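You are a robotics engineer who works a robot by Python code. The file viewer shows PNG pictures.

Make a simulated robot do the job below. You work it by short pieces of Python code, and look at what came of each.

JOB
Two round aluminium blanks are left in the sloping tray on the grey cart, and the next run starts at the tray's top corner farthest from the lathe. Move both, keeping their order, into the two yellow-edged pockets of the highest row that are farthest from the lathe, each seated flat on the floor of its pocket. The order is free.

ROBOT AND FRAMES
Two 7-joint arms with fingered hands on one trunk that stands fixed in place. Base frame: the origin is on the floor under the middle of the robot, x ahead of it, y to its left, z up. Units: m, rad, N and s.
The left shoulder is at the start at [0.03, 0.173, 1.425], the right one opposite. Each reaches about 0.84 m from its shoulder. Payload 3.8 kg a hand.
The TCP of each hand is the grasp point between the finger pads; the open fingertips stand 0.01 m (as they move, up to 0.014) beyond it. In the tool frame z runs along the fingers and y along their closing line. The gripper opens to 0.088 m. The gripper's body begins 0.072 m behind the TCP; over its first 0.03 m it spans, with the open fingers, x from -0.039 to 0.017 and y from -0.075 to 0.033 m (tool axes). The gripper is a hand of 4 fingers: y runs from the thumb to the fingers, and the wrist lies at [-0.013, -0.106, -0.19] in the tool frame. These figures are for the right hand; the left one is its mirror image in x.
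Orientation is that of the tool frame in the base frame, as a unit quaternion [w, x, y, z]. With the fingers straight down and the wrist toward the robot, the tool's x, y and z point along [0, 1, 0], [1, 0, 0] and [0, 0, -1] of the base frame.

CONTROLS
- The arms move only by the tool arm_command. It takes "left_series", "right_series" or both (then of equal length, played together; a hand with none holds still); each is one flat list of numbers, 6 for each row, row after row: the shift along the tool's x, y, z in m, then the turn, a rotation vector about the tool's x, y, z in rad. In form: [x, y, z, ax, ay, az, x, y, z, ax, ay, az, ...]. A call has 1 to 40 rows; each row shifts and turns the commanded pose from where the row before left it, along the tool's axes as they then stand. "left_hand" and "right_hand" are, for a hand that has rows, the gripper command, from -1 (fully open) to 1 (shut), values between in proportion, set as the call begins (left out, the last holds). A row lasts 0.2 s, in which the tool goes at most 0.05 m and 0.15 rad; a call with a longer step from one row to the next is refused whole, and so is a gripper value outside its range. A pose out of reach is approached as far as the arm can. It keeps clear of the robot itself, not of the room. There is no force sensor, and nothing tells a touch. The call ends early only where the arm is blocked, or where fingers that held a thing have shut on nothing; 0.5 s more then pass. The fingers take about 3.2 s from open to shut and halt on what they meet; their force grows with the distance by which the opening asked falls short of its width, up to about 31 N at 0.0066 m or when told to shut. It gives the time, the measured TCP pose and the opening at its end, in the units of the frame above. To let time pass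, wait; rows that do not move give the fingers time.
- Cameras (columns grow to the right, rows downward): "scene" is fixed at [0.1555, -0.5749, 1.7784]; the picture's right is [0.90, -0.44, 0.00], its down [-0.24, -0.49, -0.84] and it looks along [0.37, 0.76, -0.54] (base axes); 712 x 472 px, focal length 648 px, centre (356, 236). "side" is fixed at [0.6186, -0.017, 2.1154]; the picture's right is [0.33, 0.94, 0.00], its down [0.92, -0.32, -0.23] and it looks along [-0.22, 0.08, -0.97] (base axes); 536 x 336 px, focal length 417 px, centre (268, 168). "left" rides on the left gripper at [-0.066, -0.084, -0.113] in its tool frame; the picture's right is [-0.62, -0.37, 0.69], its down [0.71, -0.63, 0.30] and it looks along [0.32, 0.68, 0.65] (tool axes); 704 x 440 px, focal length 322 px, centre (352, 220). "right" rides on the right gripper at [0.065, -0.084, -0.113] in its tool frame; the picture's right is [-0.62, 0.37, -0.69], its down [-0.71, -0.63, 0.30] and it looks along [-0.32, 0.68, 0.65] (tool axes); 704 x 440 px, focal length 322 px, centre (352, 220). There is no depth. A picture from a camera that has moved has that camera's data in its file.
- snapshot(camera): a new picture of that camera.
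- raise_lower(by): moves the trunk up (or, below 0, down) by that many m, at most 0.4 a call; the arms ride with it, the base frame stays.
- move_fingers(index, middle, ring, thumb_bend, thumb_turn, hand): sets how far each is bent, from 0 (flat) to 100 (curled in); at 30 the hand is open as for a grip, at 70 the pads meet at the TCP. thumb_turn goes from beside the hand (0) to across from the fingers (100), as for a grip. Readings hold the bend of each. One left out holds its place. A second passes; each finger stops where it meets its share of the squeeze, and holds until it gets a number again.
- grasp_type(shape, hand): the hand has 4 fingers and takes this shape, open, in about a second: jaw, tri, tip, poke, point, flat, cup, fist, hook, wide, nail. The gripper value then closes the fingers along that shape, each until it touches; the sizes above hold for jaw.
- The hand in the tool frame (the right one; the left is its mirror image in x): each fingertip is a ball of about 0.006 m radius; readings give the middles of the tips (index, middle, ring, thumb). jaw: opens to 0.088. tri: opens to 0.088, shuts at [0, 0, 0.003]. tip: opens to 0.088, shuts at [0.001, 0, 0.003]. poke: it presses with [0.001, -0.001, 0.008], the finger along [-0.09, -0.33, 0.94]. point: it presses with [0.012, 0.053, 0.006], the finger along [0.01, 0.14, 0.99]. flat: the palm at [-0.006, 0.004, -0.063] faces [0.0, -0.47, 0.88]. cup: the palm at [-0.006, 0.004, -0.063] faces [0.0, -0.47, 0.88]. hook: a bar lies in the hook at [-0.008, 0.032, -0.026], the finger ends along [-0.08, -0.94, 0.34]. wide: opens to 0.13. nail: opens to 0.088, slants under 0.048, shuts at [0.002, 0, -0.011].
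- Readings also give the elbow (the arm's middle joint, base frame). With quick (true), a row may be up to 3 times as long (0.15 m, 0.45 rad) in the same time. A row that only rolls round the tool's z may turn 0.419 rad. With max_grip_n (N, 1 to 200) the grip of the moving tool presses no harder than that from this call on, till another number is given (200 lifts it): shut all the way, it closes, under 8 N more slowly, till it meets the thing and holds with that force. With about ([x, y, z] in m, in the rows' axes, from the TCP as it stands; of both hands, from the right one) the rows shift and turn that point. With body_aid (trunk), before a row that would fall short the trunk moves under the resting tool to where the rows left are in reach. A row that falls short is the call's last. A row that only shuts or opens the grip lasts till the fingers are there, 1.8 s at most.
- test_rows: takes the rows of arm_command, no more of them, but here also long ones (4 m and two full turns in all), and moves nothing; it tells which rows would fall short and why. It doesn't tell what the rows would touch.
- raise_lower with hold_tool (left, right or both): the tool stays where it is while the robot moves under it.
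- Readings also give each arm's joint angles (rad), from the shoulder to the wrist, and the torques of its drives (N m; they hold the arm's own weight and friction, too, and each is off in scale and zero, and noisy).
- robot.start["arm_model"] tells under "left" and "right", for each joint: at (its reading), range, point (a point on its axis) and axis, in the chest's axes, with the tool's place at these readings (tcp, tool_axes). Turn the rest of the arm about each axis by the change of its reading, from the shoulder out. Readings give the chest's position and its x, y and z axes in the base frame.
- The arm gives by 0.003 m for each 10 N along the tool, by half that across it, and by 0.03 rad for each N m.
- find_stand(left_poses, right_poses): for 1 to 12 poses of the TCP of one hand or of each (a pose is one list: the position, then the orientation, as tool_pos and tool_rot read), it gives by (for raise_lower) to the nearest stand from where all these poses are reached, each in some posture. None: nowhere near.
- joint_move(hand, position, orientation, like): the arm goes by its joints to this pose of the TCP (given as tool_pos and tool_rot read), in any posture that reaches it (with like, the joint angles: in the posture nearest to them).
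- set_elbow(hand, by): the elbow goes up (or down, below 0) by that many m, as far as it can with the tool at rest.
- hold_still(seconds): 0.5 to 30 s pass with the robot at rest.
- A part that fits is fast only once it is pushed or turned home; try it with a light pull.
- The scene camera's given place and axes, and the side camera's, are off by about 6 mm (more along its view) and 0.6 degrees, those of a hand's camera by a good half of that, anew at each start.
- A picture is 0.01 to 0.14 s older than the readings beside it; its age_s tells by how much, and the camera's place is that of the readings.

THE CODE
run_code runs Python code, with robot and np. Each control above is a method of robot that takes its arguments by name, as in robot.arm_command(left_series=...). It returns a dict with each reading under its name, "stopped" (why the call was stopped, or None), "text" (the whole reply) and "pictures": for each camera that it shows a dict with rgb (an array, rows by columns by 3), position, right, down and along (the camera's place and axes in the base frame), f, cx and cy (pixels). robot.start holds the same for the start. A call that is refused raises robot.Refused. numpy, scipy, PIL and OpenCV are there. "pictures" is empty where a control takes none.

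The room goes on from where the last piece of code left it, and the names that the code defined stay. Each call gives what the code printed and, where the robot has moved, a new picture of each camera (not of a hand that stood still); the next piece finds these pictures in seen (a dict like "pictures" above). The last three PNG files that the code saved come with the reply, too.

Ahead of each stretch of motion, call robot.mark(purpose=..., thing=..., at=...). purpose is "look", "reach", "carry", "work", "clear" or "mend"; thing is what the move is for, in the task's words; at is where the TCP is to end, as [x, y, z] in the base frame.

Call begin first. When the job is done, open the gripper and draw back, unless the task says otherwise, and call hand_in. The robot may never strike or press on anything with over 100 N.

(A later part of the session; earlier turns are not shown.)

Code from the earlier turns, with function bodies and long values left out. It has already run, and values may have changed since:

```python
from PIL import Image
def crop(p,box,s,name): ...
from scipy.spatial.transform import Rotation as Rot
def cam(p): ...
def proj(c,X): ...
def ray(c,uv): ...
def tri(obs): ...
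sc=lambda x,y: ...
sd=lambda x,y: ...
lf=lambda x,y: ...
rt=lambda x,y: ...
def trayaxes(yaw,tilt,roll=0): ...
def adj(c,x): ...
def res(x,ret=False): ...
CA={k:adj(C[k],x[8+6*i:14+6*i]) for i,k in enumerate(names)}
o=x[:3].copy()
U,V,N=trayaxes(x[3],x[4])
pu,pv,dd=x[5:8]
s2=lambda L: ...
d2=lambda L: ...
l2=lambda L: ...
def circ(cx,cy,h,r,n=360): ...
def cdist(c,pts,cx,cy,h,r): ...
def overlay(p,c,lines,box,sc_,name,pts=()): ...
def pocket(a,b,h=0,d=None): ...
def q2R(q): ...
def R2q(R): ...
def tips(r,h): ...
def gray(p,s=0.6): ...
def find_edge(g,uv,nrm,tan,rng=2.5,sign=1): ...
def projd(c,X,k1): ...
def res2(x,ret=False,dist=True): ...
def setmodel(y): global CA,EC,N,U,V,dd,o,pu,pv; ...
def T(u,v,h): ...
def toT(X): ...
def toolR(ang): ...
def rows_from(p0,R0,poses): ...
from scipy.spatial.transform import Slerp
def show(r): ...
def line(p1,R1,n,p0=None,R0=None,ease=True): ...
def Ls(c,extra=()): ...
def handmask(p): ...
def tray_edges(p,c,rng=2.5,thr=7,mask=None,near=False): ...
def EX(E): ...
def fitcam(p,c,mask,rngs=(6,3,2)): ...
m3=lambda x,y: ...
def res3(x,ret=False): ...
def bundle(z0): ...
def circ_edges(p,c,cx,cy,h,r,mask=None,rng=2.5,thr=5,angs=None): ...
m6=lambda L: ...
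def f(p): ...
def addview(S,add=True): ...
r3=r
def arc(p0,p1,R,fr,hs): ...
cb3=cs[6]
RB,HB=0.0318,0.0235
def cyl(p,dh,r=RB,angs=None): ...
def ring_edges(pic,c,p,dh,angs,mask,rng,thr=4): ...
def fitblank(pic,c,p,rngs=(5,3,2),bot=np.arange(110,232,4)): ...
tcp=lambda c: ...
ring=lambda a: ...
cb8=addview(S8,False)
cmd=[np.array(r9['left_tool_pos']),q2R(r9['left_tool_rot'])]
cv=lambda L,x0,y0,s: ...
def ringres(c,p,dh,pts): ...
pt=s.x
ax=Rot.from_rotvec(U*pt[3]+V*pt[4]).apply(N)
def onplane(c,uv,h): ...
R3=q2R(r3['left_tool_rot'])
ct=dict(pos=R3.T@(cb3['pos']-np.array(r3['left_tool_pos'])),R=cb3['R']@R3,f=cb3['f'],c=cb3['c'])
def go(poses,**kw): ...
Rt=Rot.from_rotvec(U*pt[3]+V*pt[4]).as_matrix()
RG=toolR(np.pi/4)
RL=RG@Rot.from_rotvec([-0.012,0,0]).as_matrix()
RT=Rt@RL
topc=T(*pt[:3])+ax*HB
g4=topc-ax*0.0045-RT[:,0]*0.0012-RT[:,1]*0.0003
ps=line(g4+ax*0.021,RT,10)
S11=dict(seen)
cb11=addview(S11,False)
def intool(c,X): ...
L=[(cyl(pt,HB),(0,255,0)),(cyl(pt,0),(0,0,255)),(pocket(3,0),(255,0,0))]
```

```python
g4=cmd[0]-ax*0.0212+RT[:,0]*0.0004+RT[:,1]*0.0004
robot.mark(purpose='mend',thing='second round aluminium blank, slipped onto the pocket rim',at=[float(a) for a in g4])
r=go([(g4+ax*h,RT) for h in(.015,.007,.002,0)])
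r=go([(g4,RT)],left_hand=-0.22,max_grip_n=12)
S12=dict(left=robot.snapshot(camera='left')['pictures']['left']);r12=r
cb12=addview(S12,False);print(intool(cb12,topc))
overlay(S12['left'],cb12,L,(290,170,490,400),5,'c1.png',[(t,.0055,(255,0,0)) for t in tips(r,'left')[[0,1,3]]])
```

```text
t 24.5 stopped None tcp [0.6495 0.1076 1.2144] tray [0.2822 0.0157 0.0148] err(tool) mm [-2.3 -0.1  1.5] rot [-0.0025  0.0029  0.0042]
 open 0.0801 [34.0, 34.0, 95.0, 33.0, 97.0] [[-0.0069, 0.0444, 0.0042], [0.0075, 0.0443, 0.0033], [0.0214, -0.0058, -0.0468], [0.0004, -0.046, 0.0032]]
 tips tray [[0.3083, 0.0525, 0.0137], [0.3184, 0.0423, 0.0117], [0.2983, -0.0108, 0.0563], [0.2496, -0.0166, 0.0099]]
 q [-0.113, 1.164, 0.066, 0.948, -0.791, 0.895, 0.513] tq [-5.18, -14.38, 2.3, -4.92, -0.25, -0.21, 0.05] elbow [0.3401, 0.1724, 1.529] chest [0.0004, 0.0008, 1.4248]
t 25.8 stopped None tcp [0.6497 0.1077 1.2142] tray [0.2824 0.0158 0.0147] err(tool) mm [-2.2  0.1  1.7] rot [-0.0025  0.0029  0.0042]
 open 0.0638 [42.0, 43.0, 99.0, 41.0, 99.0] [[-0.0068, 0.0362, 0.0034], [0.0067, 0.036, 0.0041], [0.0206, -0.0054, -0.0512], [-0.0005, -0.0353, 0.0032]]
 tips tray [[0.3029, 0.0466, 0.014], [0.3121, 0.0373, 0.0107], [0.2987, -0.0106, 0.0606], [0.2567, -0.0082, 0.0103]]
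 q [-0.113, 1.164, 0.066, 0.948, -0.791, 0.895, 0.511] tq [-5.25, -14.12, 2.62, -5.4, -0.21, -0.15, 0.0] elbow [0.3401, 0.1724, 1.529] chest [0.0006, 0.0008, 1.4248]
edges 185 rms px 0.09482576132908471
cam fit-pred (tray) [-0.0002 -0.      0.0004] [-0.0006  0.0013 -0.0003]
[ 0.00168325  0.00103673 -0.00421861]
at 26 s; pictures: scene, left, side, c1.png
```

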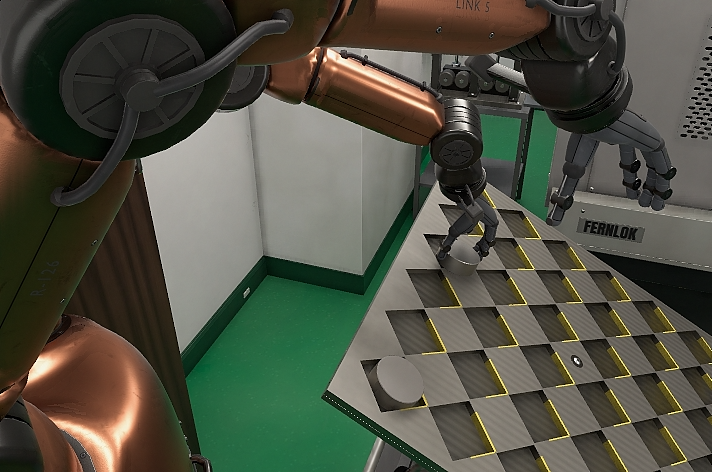

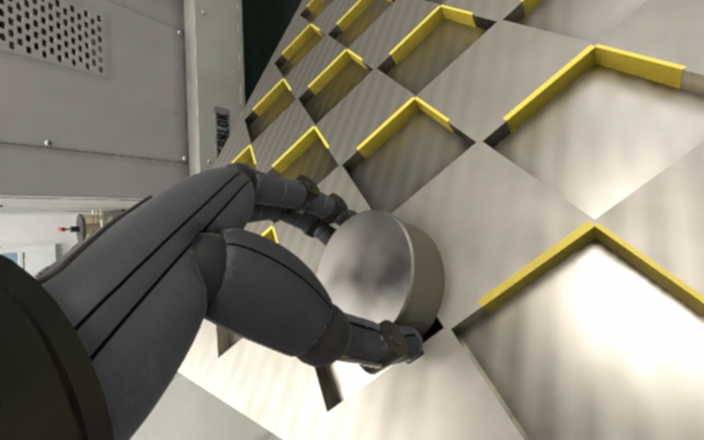

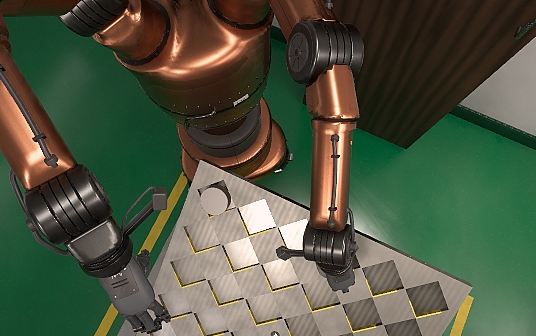

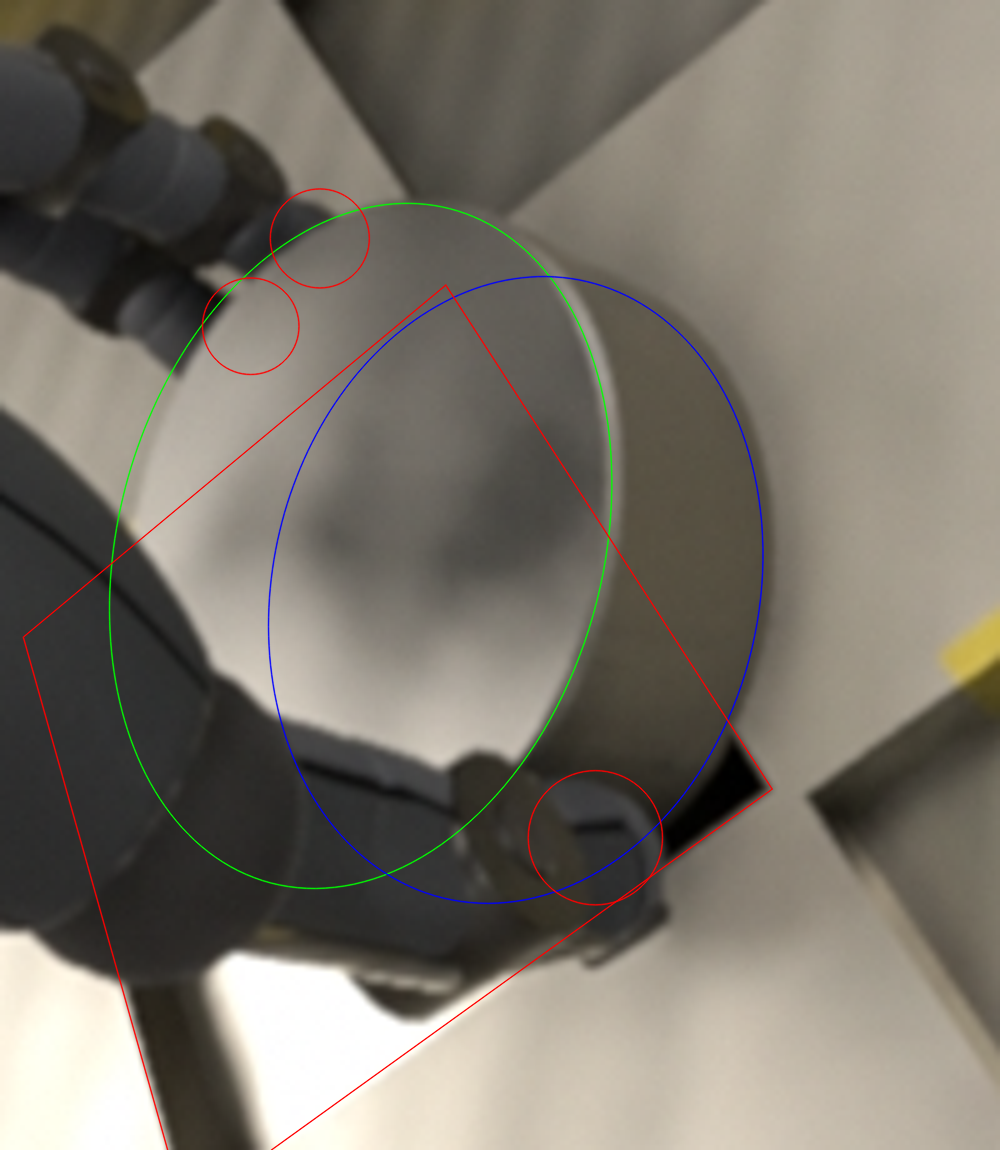

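```python
r=robot.hold_still(seconds=0.7);show(r)
S13=dict(left=robot.snapshot(camera='left')['pictures']['left']);r13=r
cb13=addview(S13,False);print(intool(cb13,topc))
overlay(S13['left'],cb13,L,(290,170,490,400),5,'c1.png')
```

```text
t 26.5 stopped None tcp [0.6497 0.1076 1.2141] tray [0.2823 0.0159 0.0146] err(tool) mm [-2.4  0.2  1.7] rot [-0.0025  0.0029  0.0042]
 open 0.0618 [43.0, 43.0, 100.0, 42.0, 99.0] [[-0.0068, 0.0362, 0.0034], [0.0067, 0.036, 0.0041], [0.0215, -0.0048, -0.0541], [0.0004, -0.0346, 0.0024]]
 tips tray [[0.3028, 0.0467, 0.0139], [0.312, 0.0374, 0.0106], [0.3001, -0.0111, 0.0632], [0.2579, -0.0084, 0.0109]]
 q [-0.113, 1.164, 0.066, 0.949, -0.791, 0.894, 0.513] tq [-5.23, -14.89, 2.59, -5.49, -0.25, -0.11, -0.02] elbow [0.3401, 0.1724, 1.529] chest [0.0006, 0.0007, 1.4248]
edges 185 rms px 0.08352836547142331
cam fit-pred (tray) [-0.0002  0.      0.0004] [-0.0007  0.0013 -0.0002]
[ 0.00184234  0.0009897  -0.0044155 ]
at 27 s; pictures: scene, side, c1.png
```

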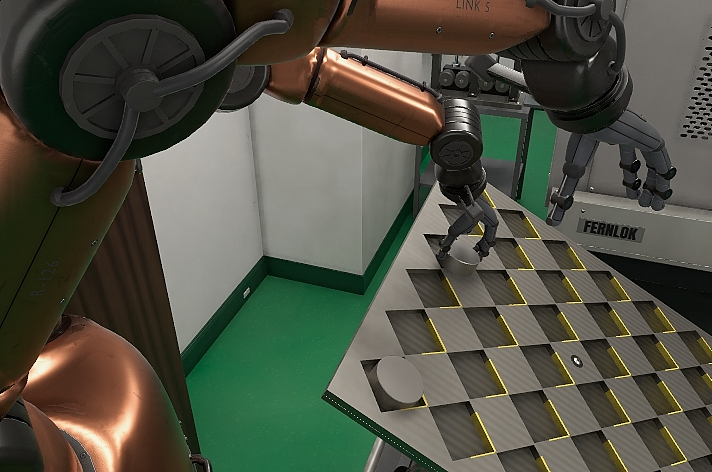

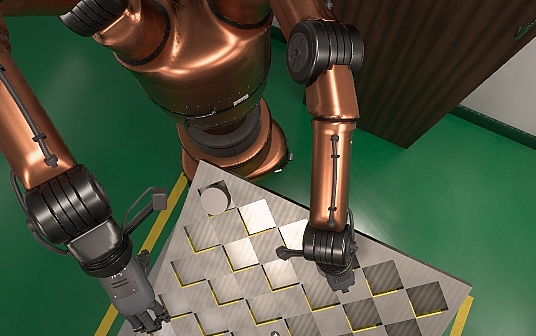

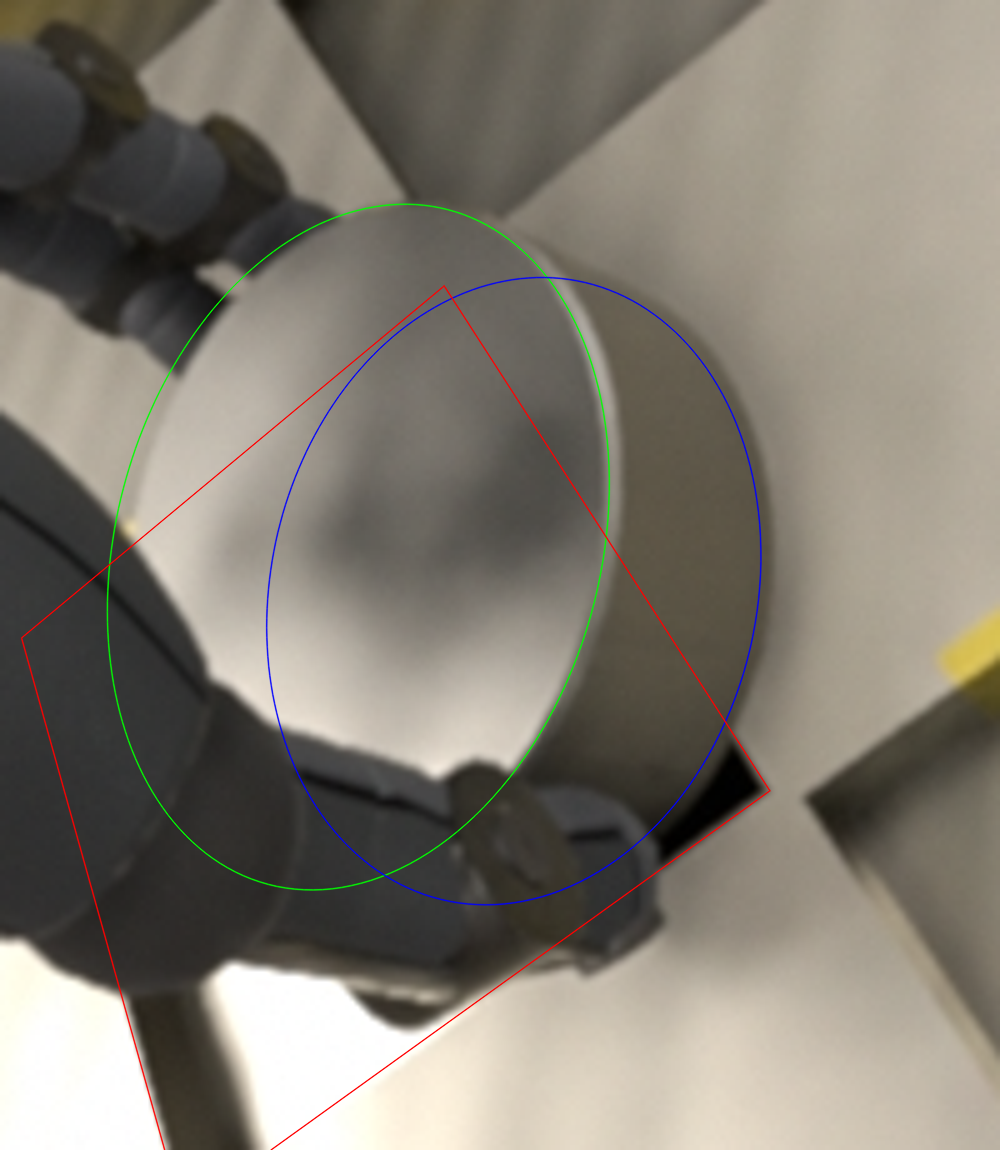

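```python
robot.mark(purpose='carry',thing='second round aluminium blank',at=[float(a) for a in T(pu,0.001,0.0095)])
dl=N*0.006+RG[:,0]*0.002-RG[:,1]*0.001
r=go([(g4+dl*f,RT) for f in(.25,.6,1)])
S14=dict(left=robot.snapshot(camera='left')['pictures']['left']);r14=r
cb14=addview(S14,False);print(tcp(cb14)-tcp(cb13))
overlay(S14['left'],cb13,L[:2],(290,170,490,400),5,'c1.png')
```

```text
t 27.4 stopped None tcp [0.6489 0.1088 1.2212] tray [0.2826 0.0113 0.0201] err(tool) mm [-0.8 -2.   1.8] rot [-0.0025  0.0029  0.0042]
 open 0.0618 [43.0, 43.0, 100.0, 42.0, 99.0] [[-0.0068, 0.0362, 0.0034], [0.0067, 0.036, 0.0041], [0.0213, -0.0044, -0.0552], [0.0004, -0.0346, 0.0024]]
 tips tray [[0.3031, 0.0421, 0.0195], [0.3123, 0.0327, 0.0161], [0.3006, -0.0156, 0.0699], [0.2582, -0.013, 0.0164]]
 q [-0.115, 1.155, 0.068, 0.946, -0.787, 0.904, 0.506] tq [-5.68, -14.9, 3.11, -5.94, -0.16, -0.08, -0.04] elbow [0.3359, 0.1726, 1.5295] chest [0.0006, 0.0007, 1.4248]
edges 188 rms px 0.09338138260335259
cam fit-pred (tray) [-0.001   0.0004  0.    ] [ 0.0005  0.001  -0.0015]
[ 0.00027776 -0.00262577  0.0054587 ]
at 27 s; pictures: scene, left, side, c1.png
```

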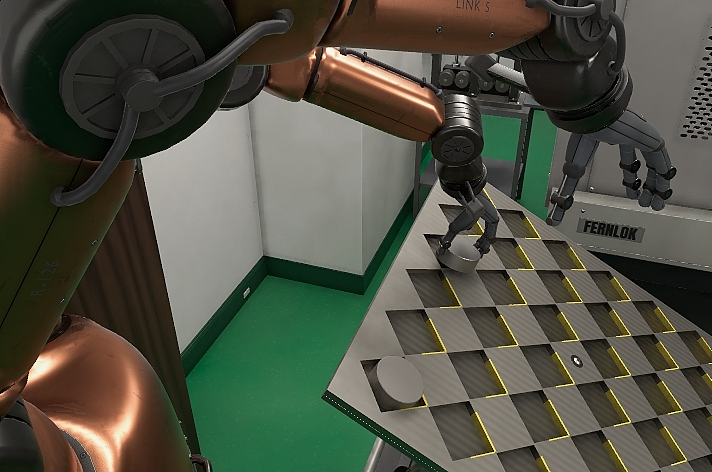

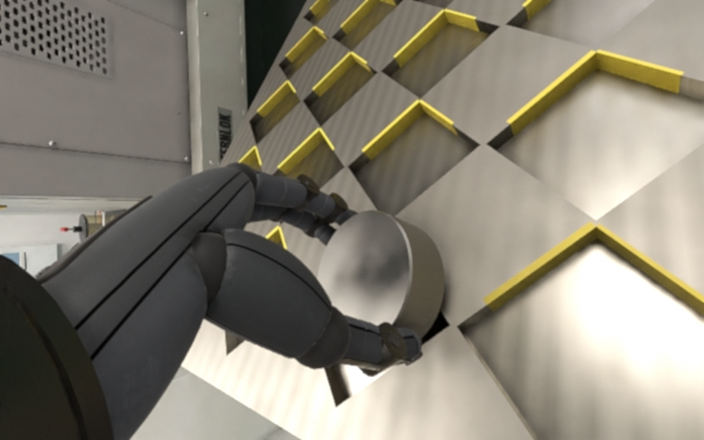

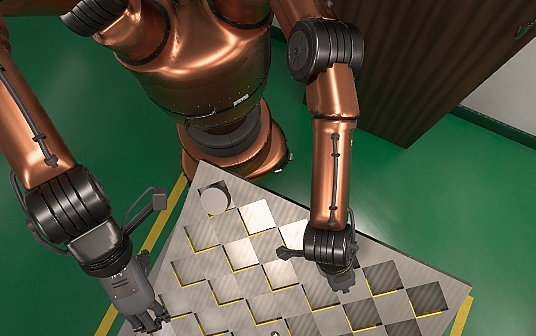

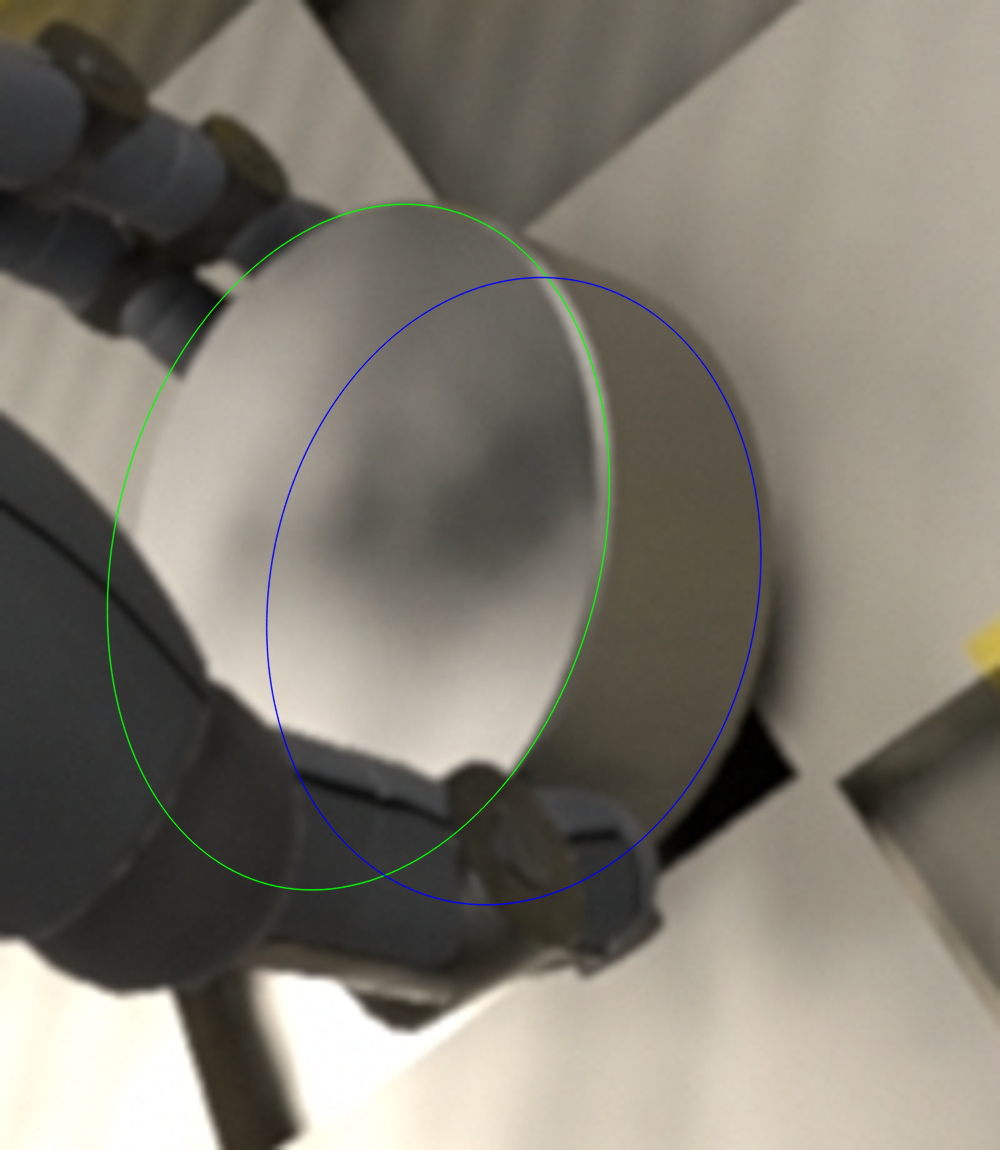

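```python
S15=dict(left=robot.snapshot(camera='left')['pictures']['left'],scene=seen['scene'],side=seen['side'])
def strip(Ss,name,box=(300,185,460,375),s=5):
    a=np.hstack([np.array(Image.fromarray(S['left']['rgb']).crop(box).resize(((box[2]-box[0])*s,(box[3]-box[1])*s),Image.BICUBIC)) for S in Ss])
    Image.fromarray((255*(a/255.)**0.75).astype(np.uint8)).save(name)
strip((S13,S15),'c1.png')
p13=fitblank(S13['left'],cb13,pt+[-.0007,.0007,0,0,0],(3,2,1.5),np.arange(120,215,4))
p14=fitblank(S15['left'],cb14,p13+[-.0005,-.002,.0055,-.05,-.05],(4,2,1.5),np.arange(120,215,4))
overlay(S15['left'],cb14,[(cyl(p14,HB),(0,255,0)),(cyl(p14,0),(0,0,255))],(290,170,490,400),5,'c2.png')
overlay(S15['scene'],CA['scene'],[(cyl(p14,HB),(0,255,0)),(cyl(p14,0),(0,0,255))],(415,215,500,290),12,'c3.png')
```

```text
blank bottom centre [ 0.2813  0.0173 -0.004 ] tilt about U,V deg [-9.12 -8.12] [46, 23] 0.42
blank bottom centre [0.2799 0.0137 0.0034] tilt about U,V deg [ -8.91 -10.71] [44, 23] 0.36
at 27 s; pictures: c1.png, c2.png, c3.png
```

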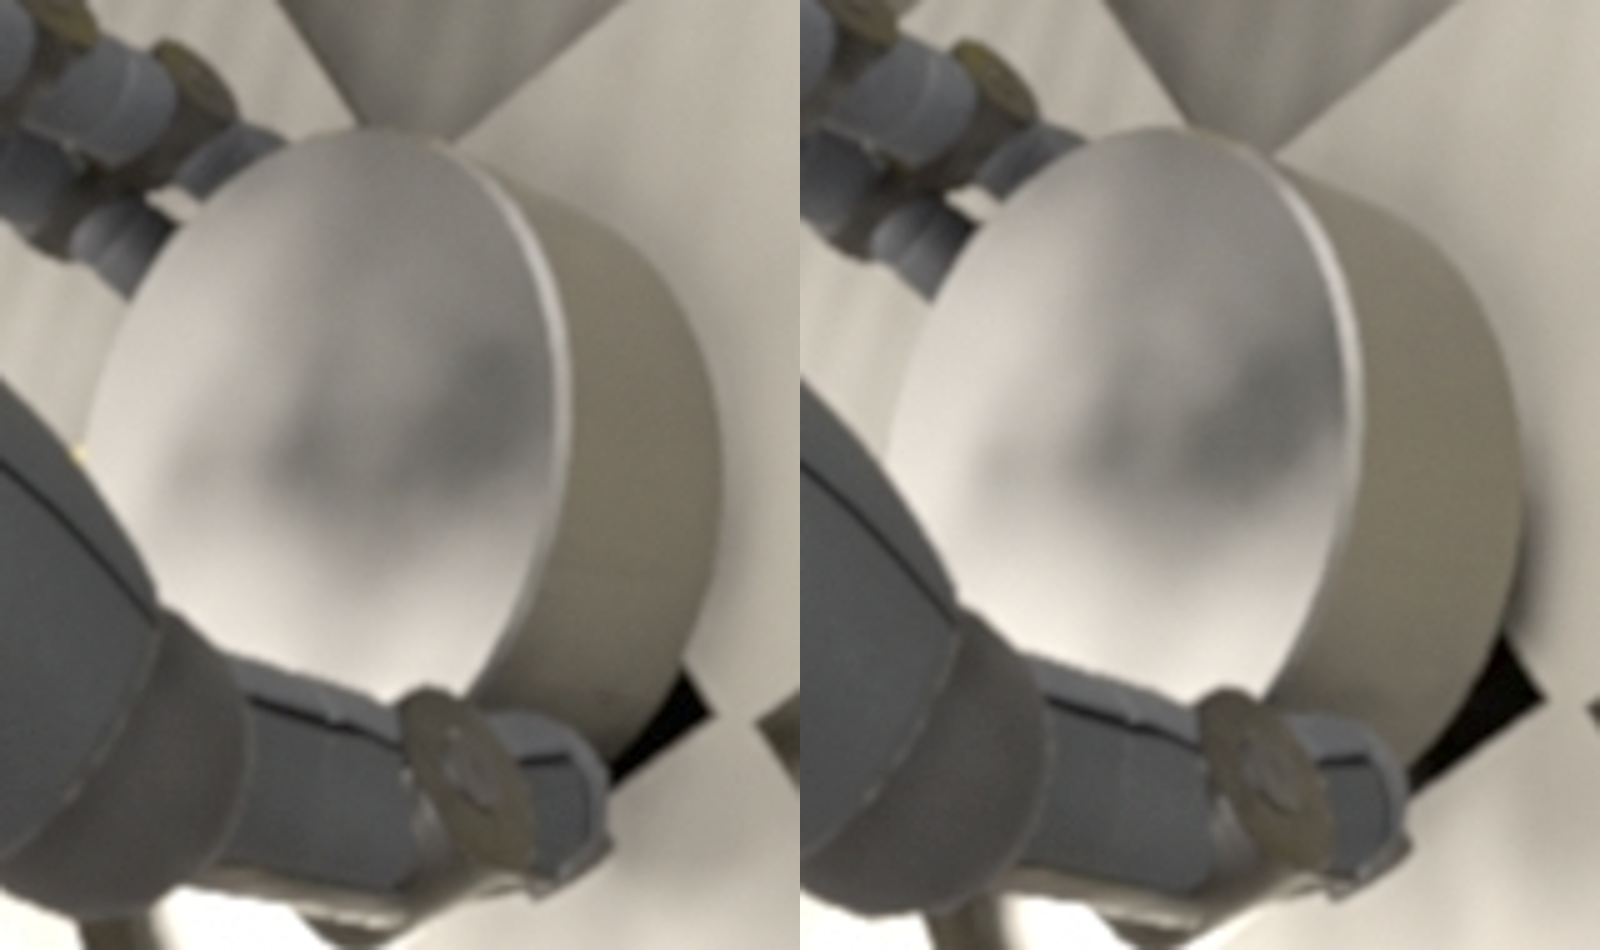

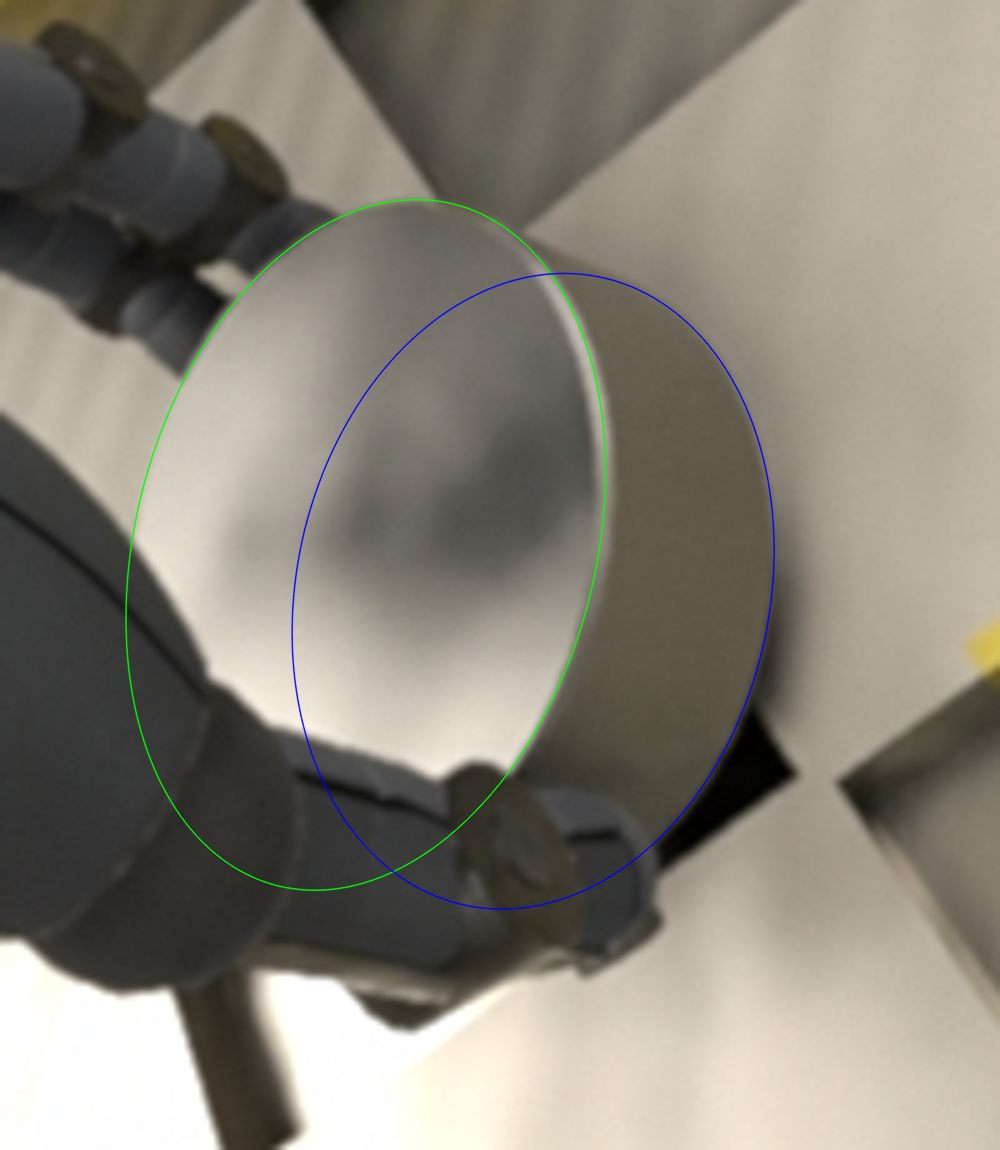

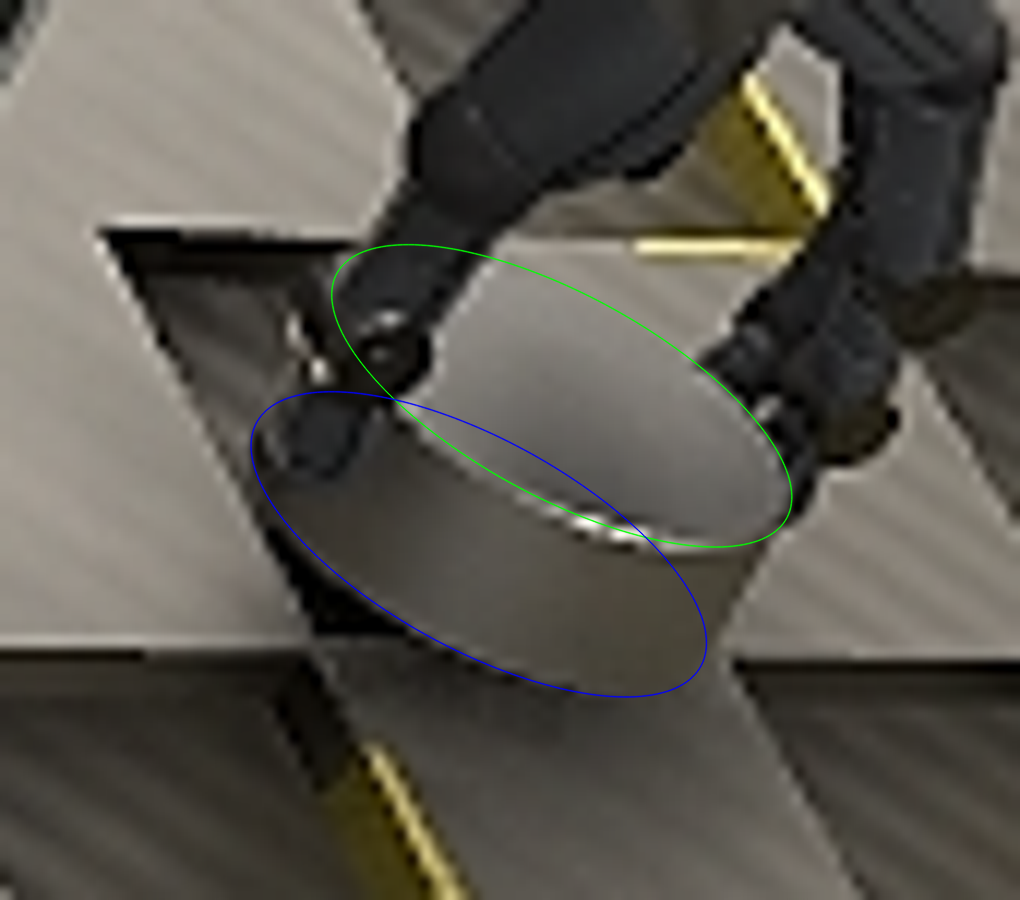

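```python
RP=Rot.from_rotvec(RG[:,1]*0.045).as_matrix()@RL
t0=toT(cmd[0]);print(t0);t1=np.array([pu-0.0012,0.0002])
sl=Slerp([0,1],Rot.from_matrix([cmd[1],RP]))
fr=[0,.01,.05,.13,.24,.37,.5,.63,.76,.87,.95,.99,1];fo=[.03,.12,.25,.4,.55,.7,.83,.93,1,1,1,1,1];hs=[.026,.031,.034,.035,.035,.034,.034,.033,.033,.032,.03,.027,.0245]
r=go([(T(t0[0]+(t1[0]-t0[0])*f,t0[1]+(t1[1]-t0[1])*g,h),sl(g).as_matrix()) for f,g,h in zip(fr,fo,hs)])
```

```text
[0.28477014 0.01178867 0.02184734]
t 30.3 stopped None tcp [ 0.5118 -0.017   1.2294] tray [0.0967 0.0006 0.0236] err(tool) mm [-0.6 -0.   0.9] rot [ 0.0014  0.0009 -0.0035]
 open 0.0609 [43.0, 43.0, 100.0, 42.0, 99.0] [[-0.0068, 0.0362, 0.0034], [0.0071, 0.0349, 0.0034], [0.0213, -0.0044, -0.0552], [-0.001, -0.0344, 0.0033]]
 tips tray [[0.1177, 0.0308, 0.0203], [0.1266, 0.0201, 0.0209], [0.1064, -0.0162, 0.0797], [0.0717, -0.023, 0.0199]]
 q [-0.532, 1.042, -0.045, 1.433, -0.937, 0.979, 0.981] tq [-4.37, -13.06, 1.98, -5.23, -0.35, 0.24, -0.04] elbow [0.2868, 0.0784, 1.5985] chest [0.0002, 0.0005, 1.4245]
at 30 s; pictures: scene, left, side
```

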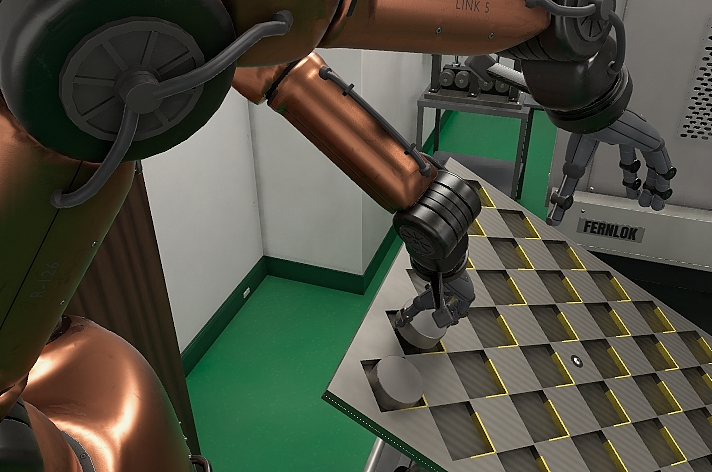

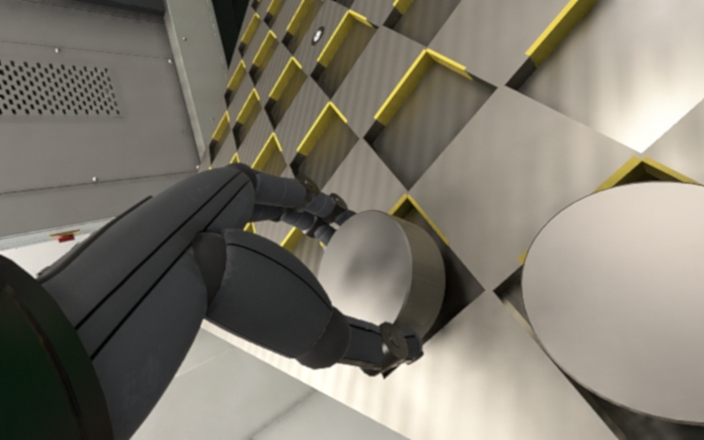

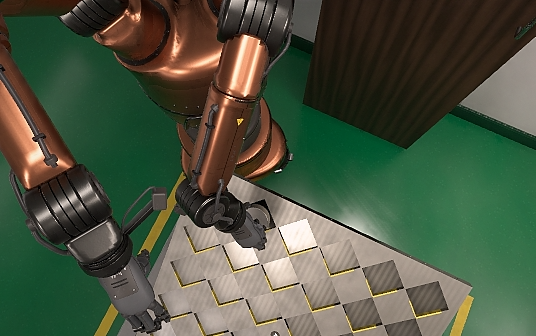

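```python
S16=dict(seen)
BL=[(0,.003,0,.016),(pu,.001,0,.03)]
cb16=addview(S16,False);print(tcp(cb16)-[pu,0,0])
def carry(p,ca,cb):
    X=cb['pos']+((T(*p[:3])-ca['pos'])@ca['R'].T)@cb['R'];a=(Rot.from_rotvec(U*p[3]+V*p[4]).apply(N)@ca['R'].T)@cb['R'];w=np.cross(N,a);return np.r_[toT(X),w@U,w@V]
for p,c in((pt,cb13),(p13,cb13),(p14,cb14)): print(np.round(carry(p,c,cb16)-[pu,0,0,0,0],4))
p16=fitblank(S16['left'],cb16,carry(p14,cb14,cb16),(3,2,1.5),np.arange(120,215,4));print(p16[0]-pu)
L=[(cyl(p16,HB),(0,255,0)),(cyl(p16,0),(0,0,255)),(pocket(1,0),(255,0,0))]+ring(0)
overlay(S16['left'],cb16,L,(290,140,704,440),3,'c1.png')
overlay(S16['scene'],CA['scene'],L,(375,285,470,365),12,'c2.png')
overlay(S16['side'],CA['side'],L,(225,185,290,245),14,'c3.png')
```

```text
edges 277 rms px 0.20947943474333058
cam fit-pred (tray) [ 0.001   0.0002 -0.0001] [-0.0005  0.001   0.0014]
[-0.00111943 -0.00111145  0.02508708]
[ 0.0013 -0.0024  0.0061  0.0336  0.0268]
[ 0.0006 -0.0016  0.0046  0.0312  0.0112]
[-0.0014 -0.0022  0.0064  0.0348 -0.0343]
blank bottom centre [ 0.0971 -0.0015  0.0058] tilt about U,V deg [ 0.52 -1.7 ] [49, 24] 0.41
-0.0012060054841065981
at 30 s; pictures: c1.png, c2.png, c3.png
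```

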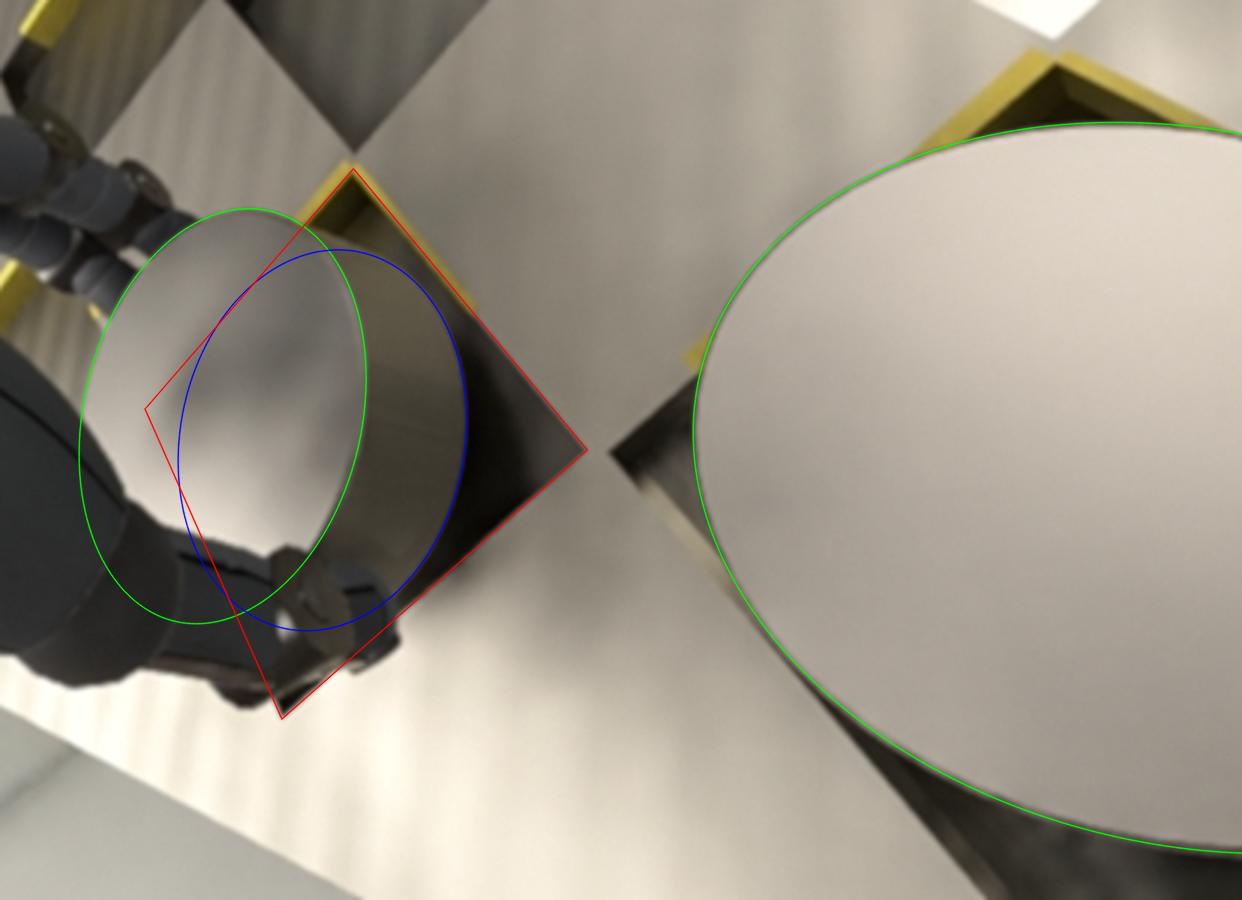

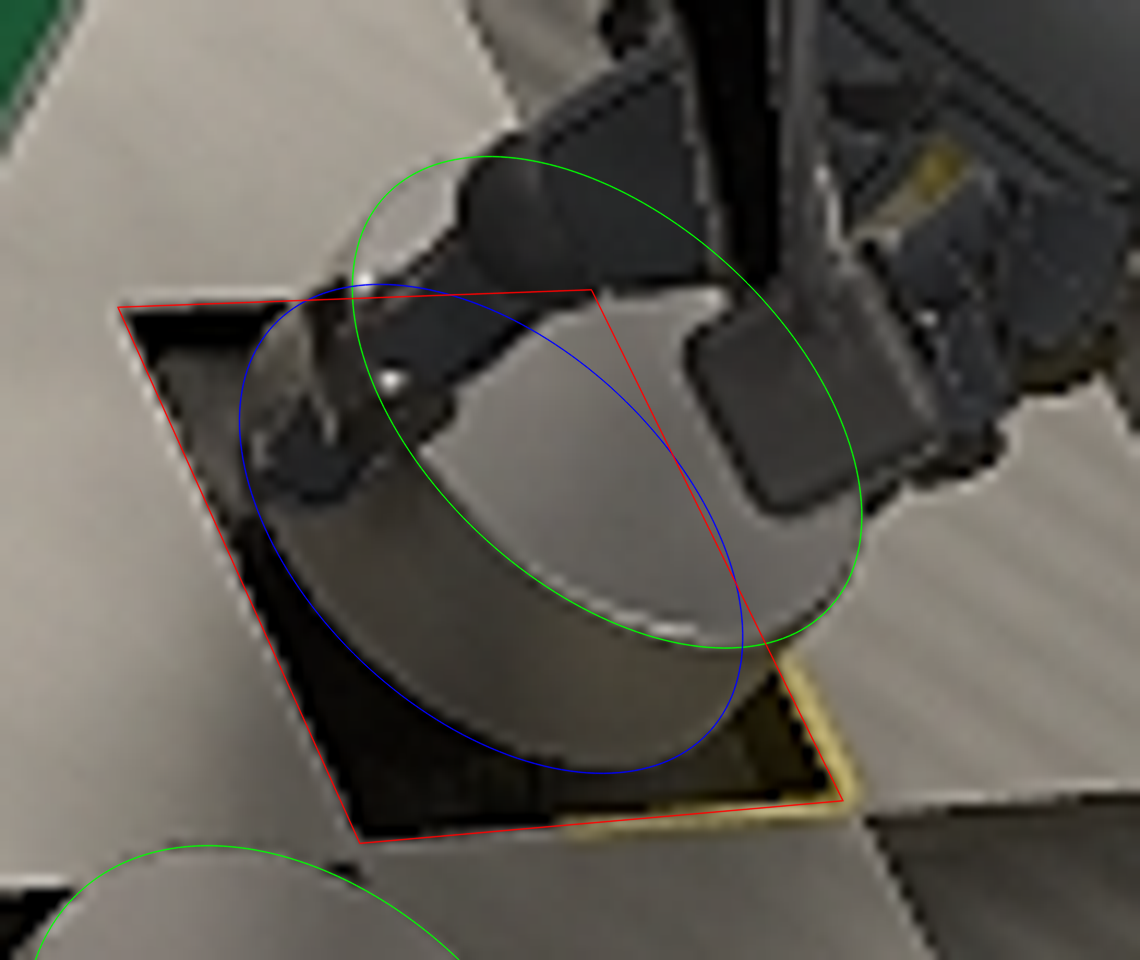

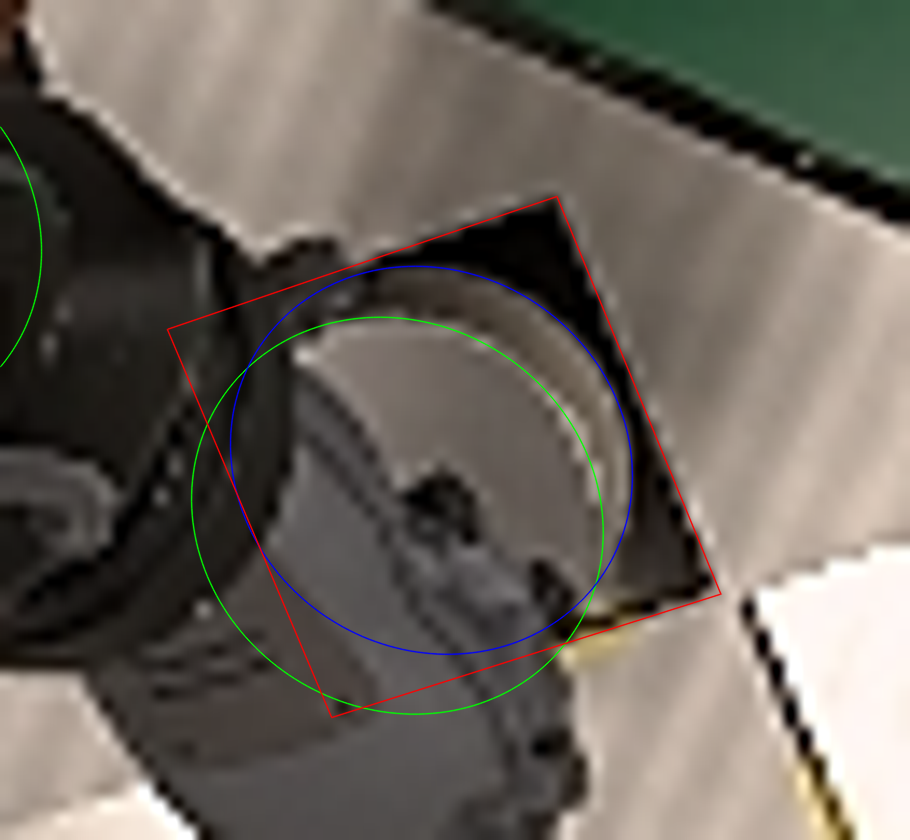

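```python
b0=cmd[0]+U*0.001+V*0.0016
r=go([(b0-N*0.002,RP),(b0-N*0.006,RP),(b0-N*0.010,RP),(b0-N*0.0135+V*0.0008,RP),(b0-N*0.0156+V*0.0015,RP)])
S17=dict(left=robot.snapshot(camera='left')['pictures']['left'])
BL=[(0,.003,0,.016),(pu,.002,0,.016)]
cb17=addview(S17,False);print(tcp(cb17)-[pu,0,0]);print(np.round(carry(p16,cb16,cb17)-[pu,0,0,0,0],4))
overlay(S17['left'],cb17,ring(1)+[(circ(pu,.0029,-.0102,.0318),(0,0,255))],(280,170,500,410),5,'c1.png')
```

```text
t 31.6 stopped None tcp [ 0.5103 -0.013   1.2159] tray [0.0985 0.0037 0.0099] err(tool) mm [-0.   0.6 -1. ] rot [ 0.0014  0.0009 -0.0035]
 open 0.0609 [43.0, 43.0, 100.0, 42.0, 99.0] [[-0.0068, 0.0362, 0.0034], [0.0071, 0.0349, 0.0034], [0.0213, -0.0044, -0.0552], [-0.001, -0.0344, 0.0033]]
 tips tray [[0.1195, 0.034, 0.0066], [0.1284, 0.0232, 0.0072], [0.1081, -0.0131, 0.066], [0.0735, -0.0199, 0.0062]]
 q [-0.531, 1.058, -0.058, 1.456, -0.951, 0.944, 1.009] tq [-4.43, -13.11, 1.73, -4.72, -0.41, 0.24, 0.0] elbow [0.2891, 0.078, 1.5953] chest [0.0003, 0.0007, 1.4245]
edges 269 rms px 0.21238668114381562
cam fit-pred (tray) [-0.0003 -0.0006  0.0002] [-0.0019  0.0001 -0.0004]
[-0.00050638  0.00208281  0.01050565]
[-0.0006  0.0017 -0.0088  0.0083 -0.0309]
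at 32 s; pictures: scene, left, side, c1.png
```

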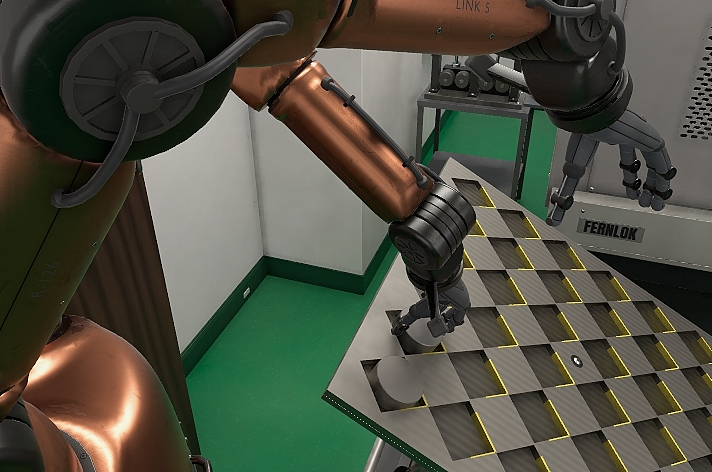

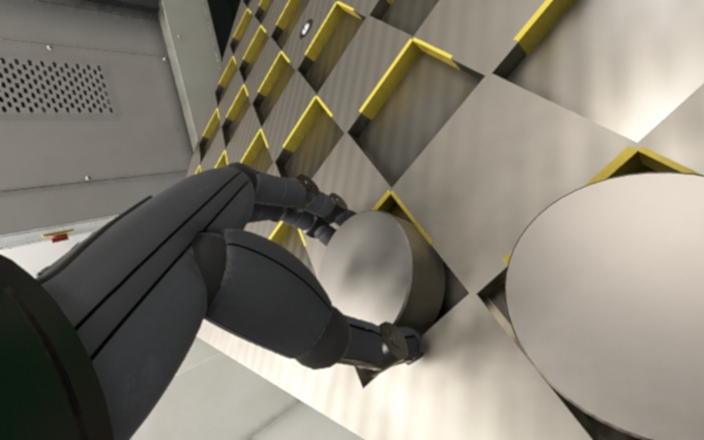

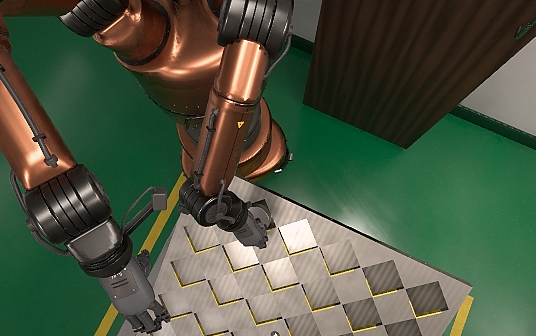

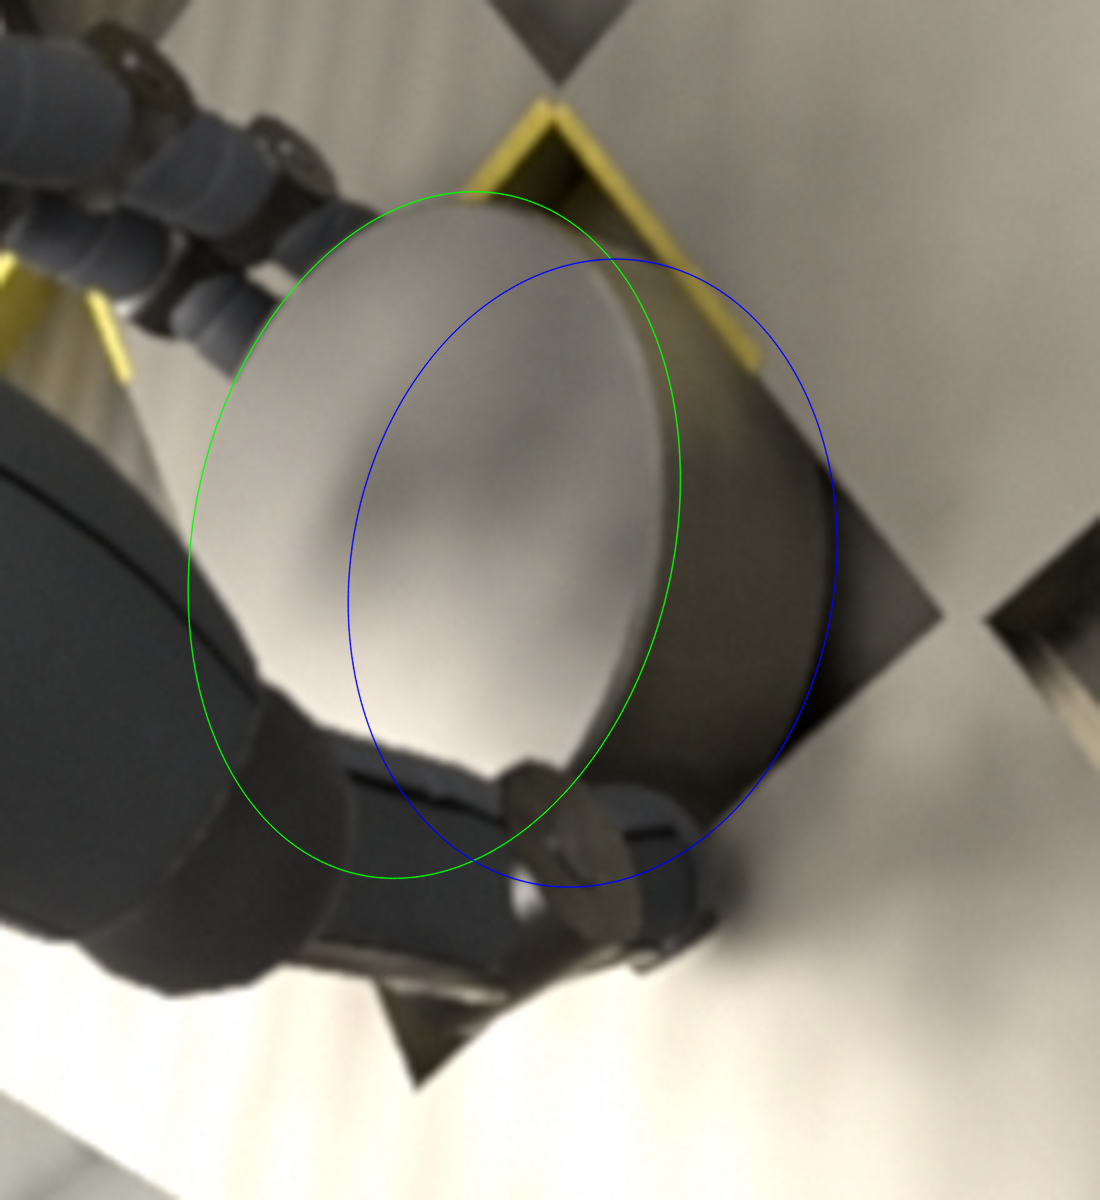

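```python
c0=cmd[0].copy();end=T(0.17,-0.15,0.15)
robot.mark(purpose='clear',thing='second blank, in the second pocket',at=[float(a) for a in end])
r=go([(c0,RP)],left_hand=-0.8)
S18=dict(left=robot.snapshot(camera='left')['pictures']['left'])
cb18=addview(S18,False);print(end)
overlay(S18['left'],cb18,ring(1)+[(circ(pu,.0029,-.0102,.0318),(0,0,255))],(280,170,500,410),5,'c1.png')
```

```text
t 32.9 stopped None tcp [ 0.5092 -0.0124  1.2169] tray [0.0981 0.0022 0.0102] err(tool) mm [ 0.8 -0.8 -1.3] rot [ 0.0014  0.0009 -0.0035]
 open 0.0792 [34.0, 34.0, 96.0, 34.0, 98.0] [[-0.0065, 0.0451, 0.0045], [0.0066, 0.0453, 0.0037], [0.0208, -0.0059, -0.0465], [0.0001, -0.0459, 0.0027]]
 tips tray [[0.1257, 0.0385, 0.0059], [0.135, 0.0293, 0.0073], [0.1067, -0.0156, 0.0575], [0.0657, -0.0303, 0.007]]
 q [-0.531, 1.056, -0.058, 1.456, -0.951, 0.948, 1.007] tq [-4.07, -12.21, 1.91, -4.48, -0.25, 0.18, -0.01] elbow [0.2891, 0.078, 1.5953] chest [-0.0, 0.0007, 1.4245]
edges 270 rms px 0.19711336394896173
cam fit-pred (tray) [ 0.0002  0.0001 -0.0013] [-0.0006  0.0006  0.0002]
[0.51393453 0.08469285 1.41291957]
at 33 s; pictures: scene, left, side, c1.png
```

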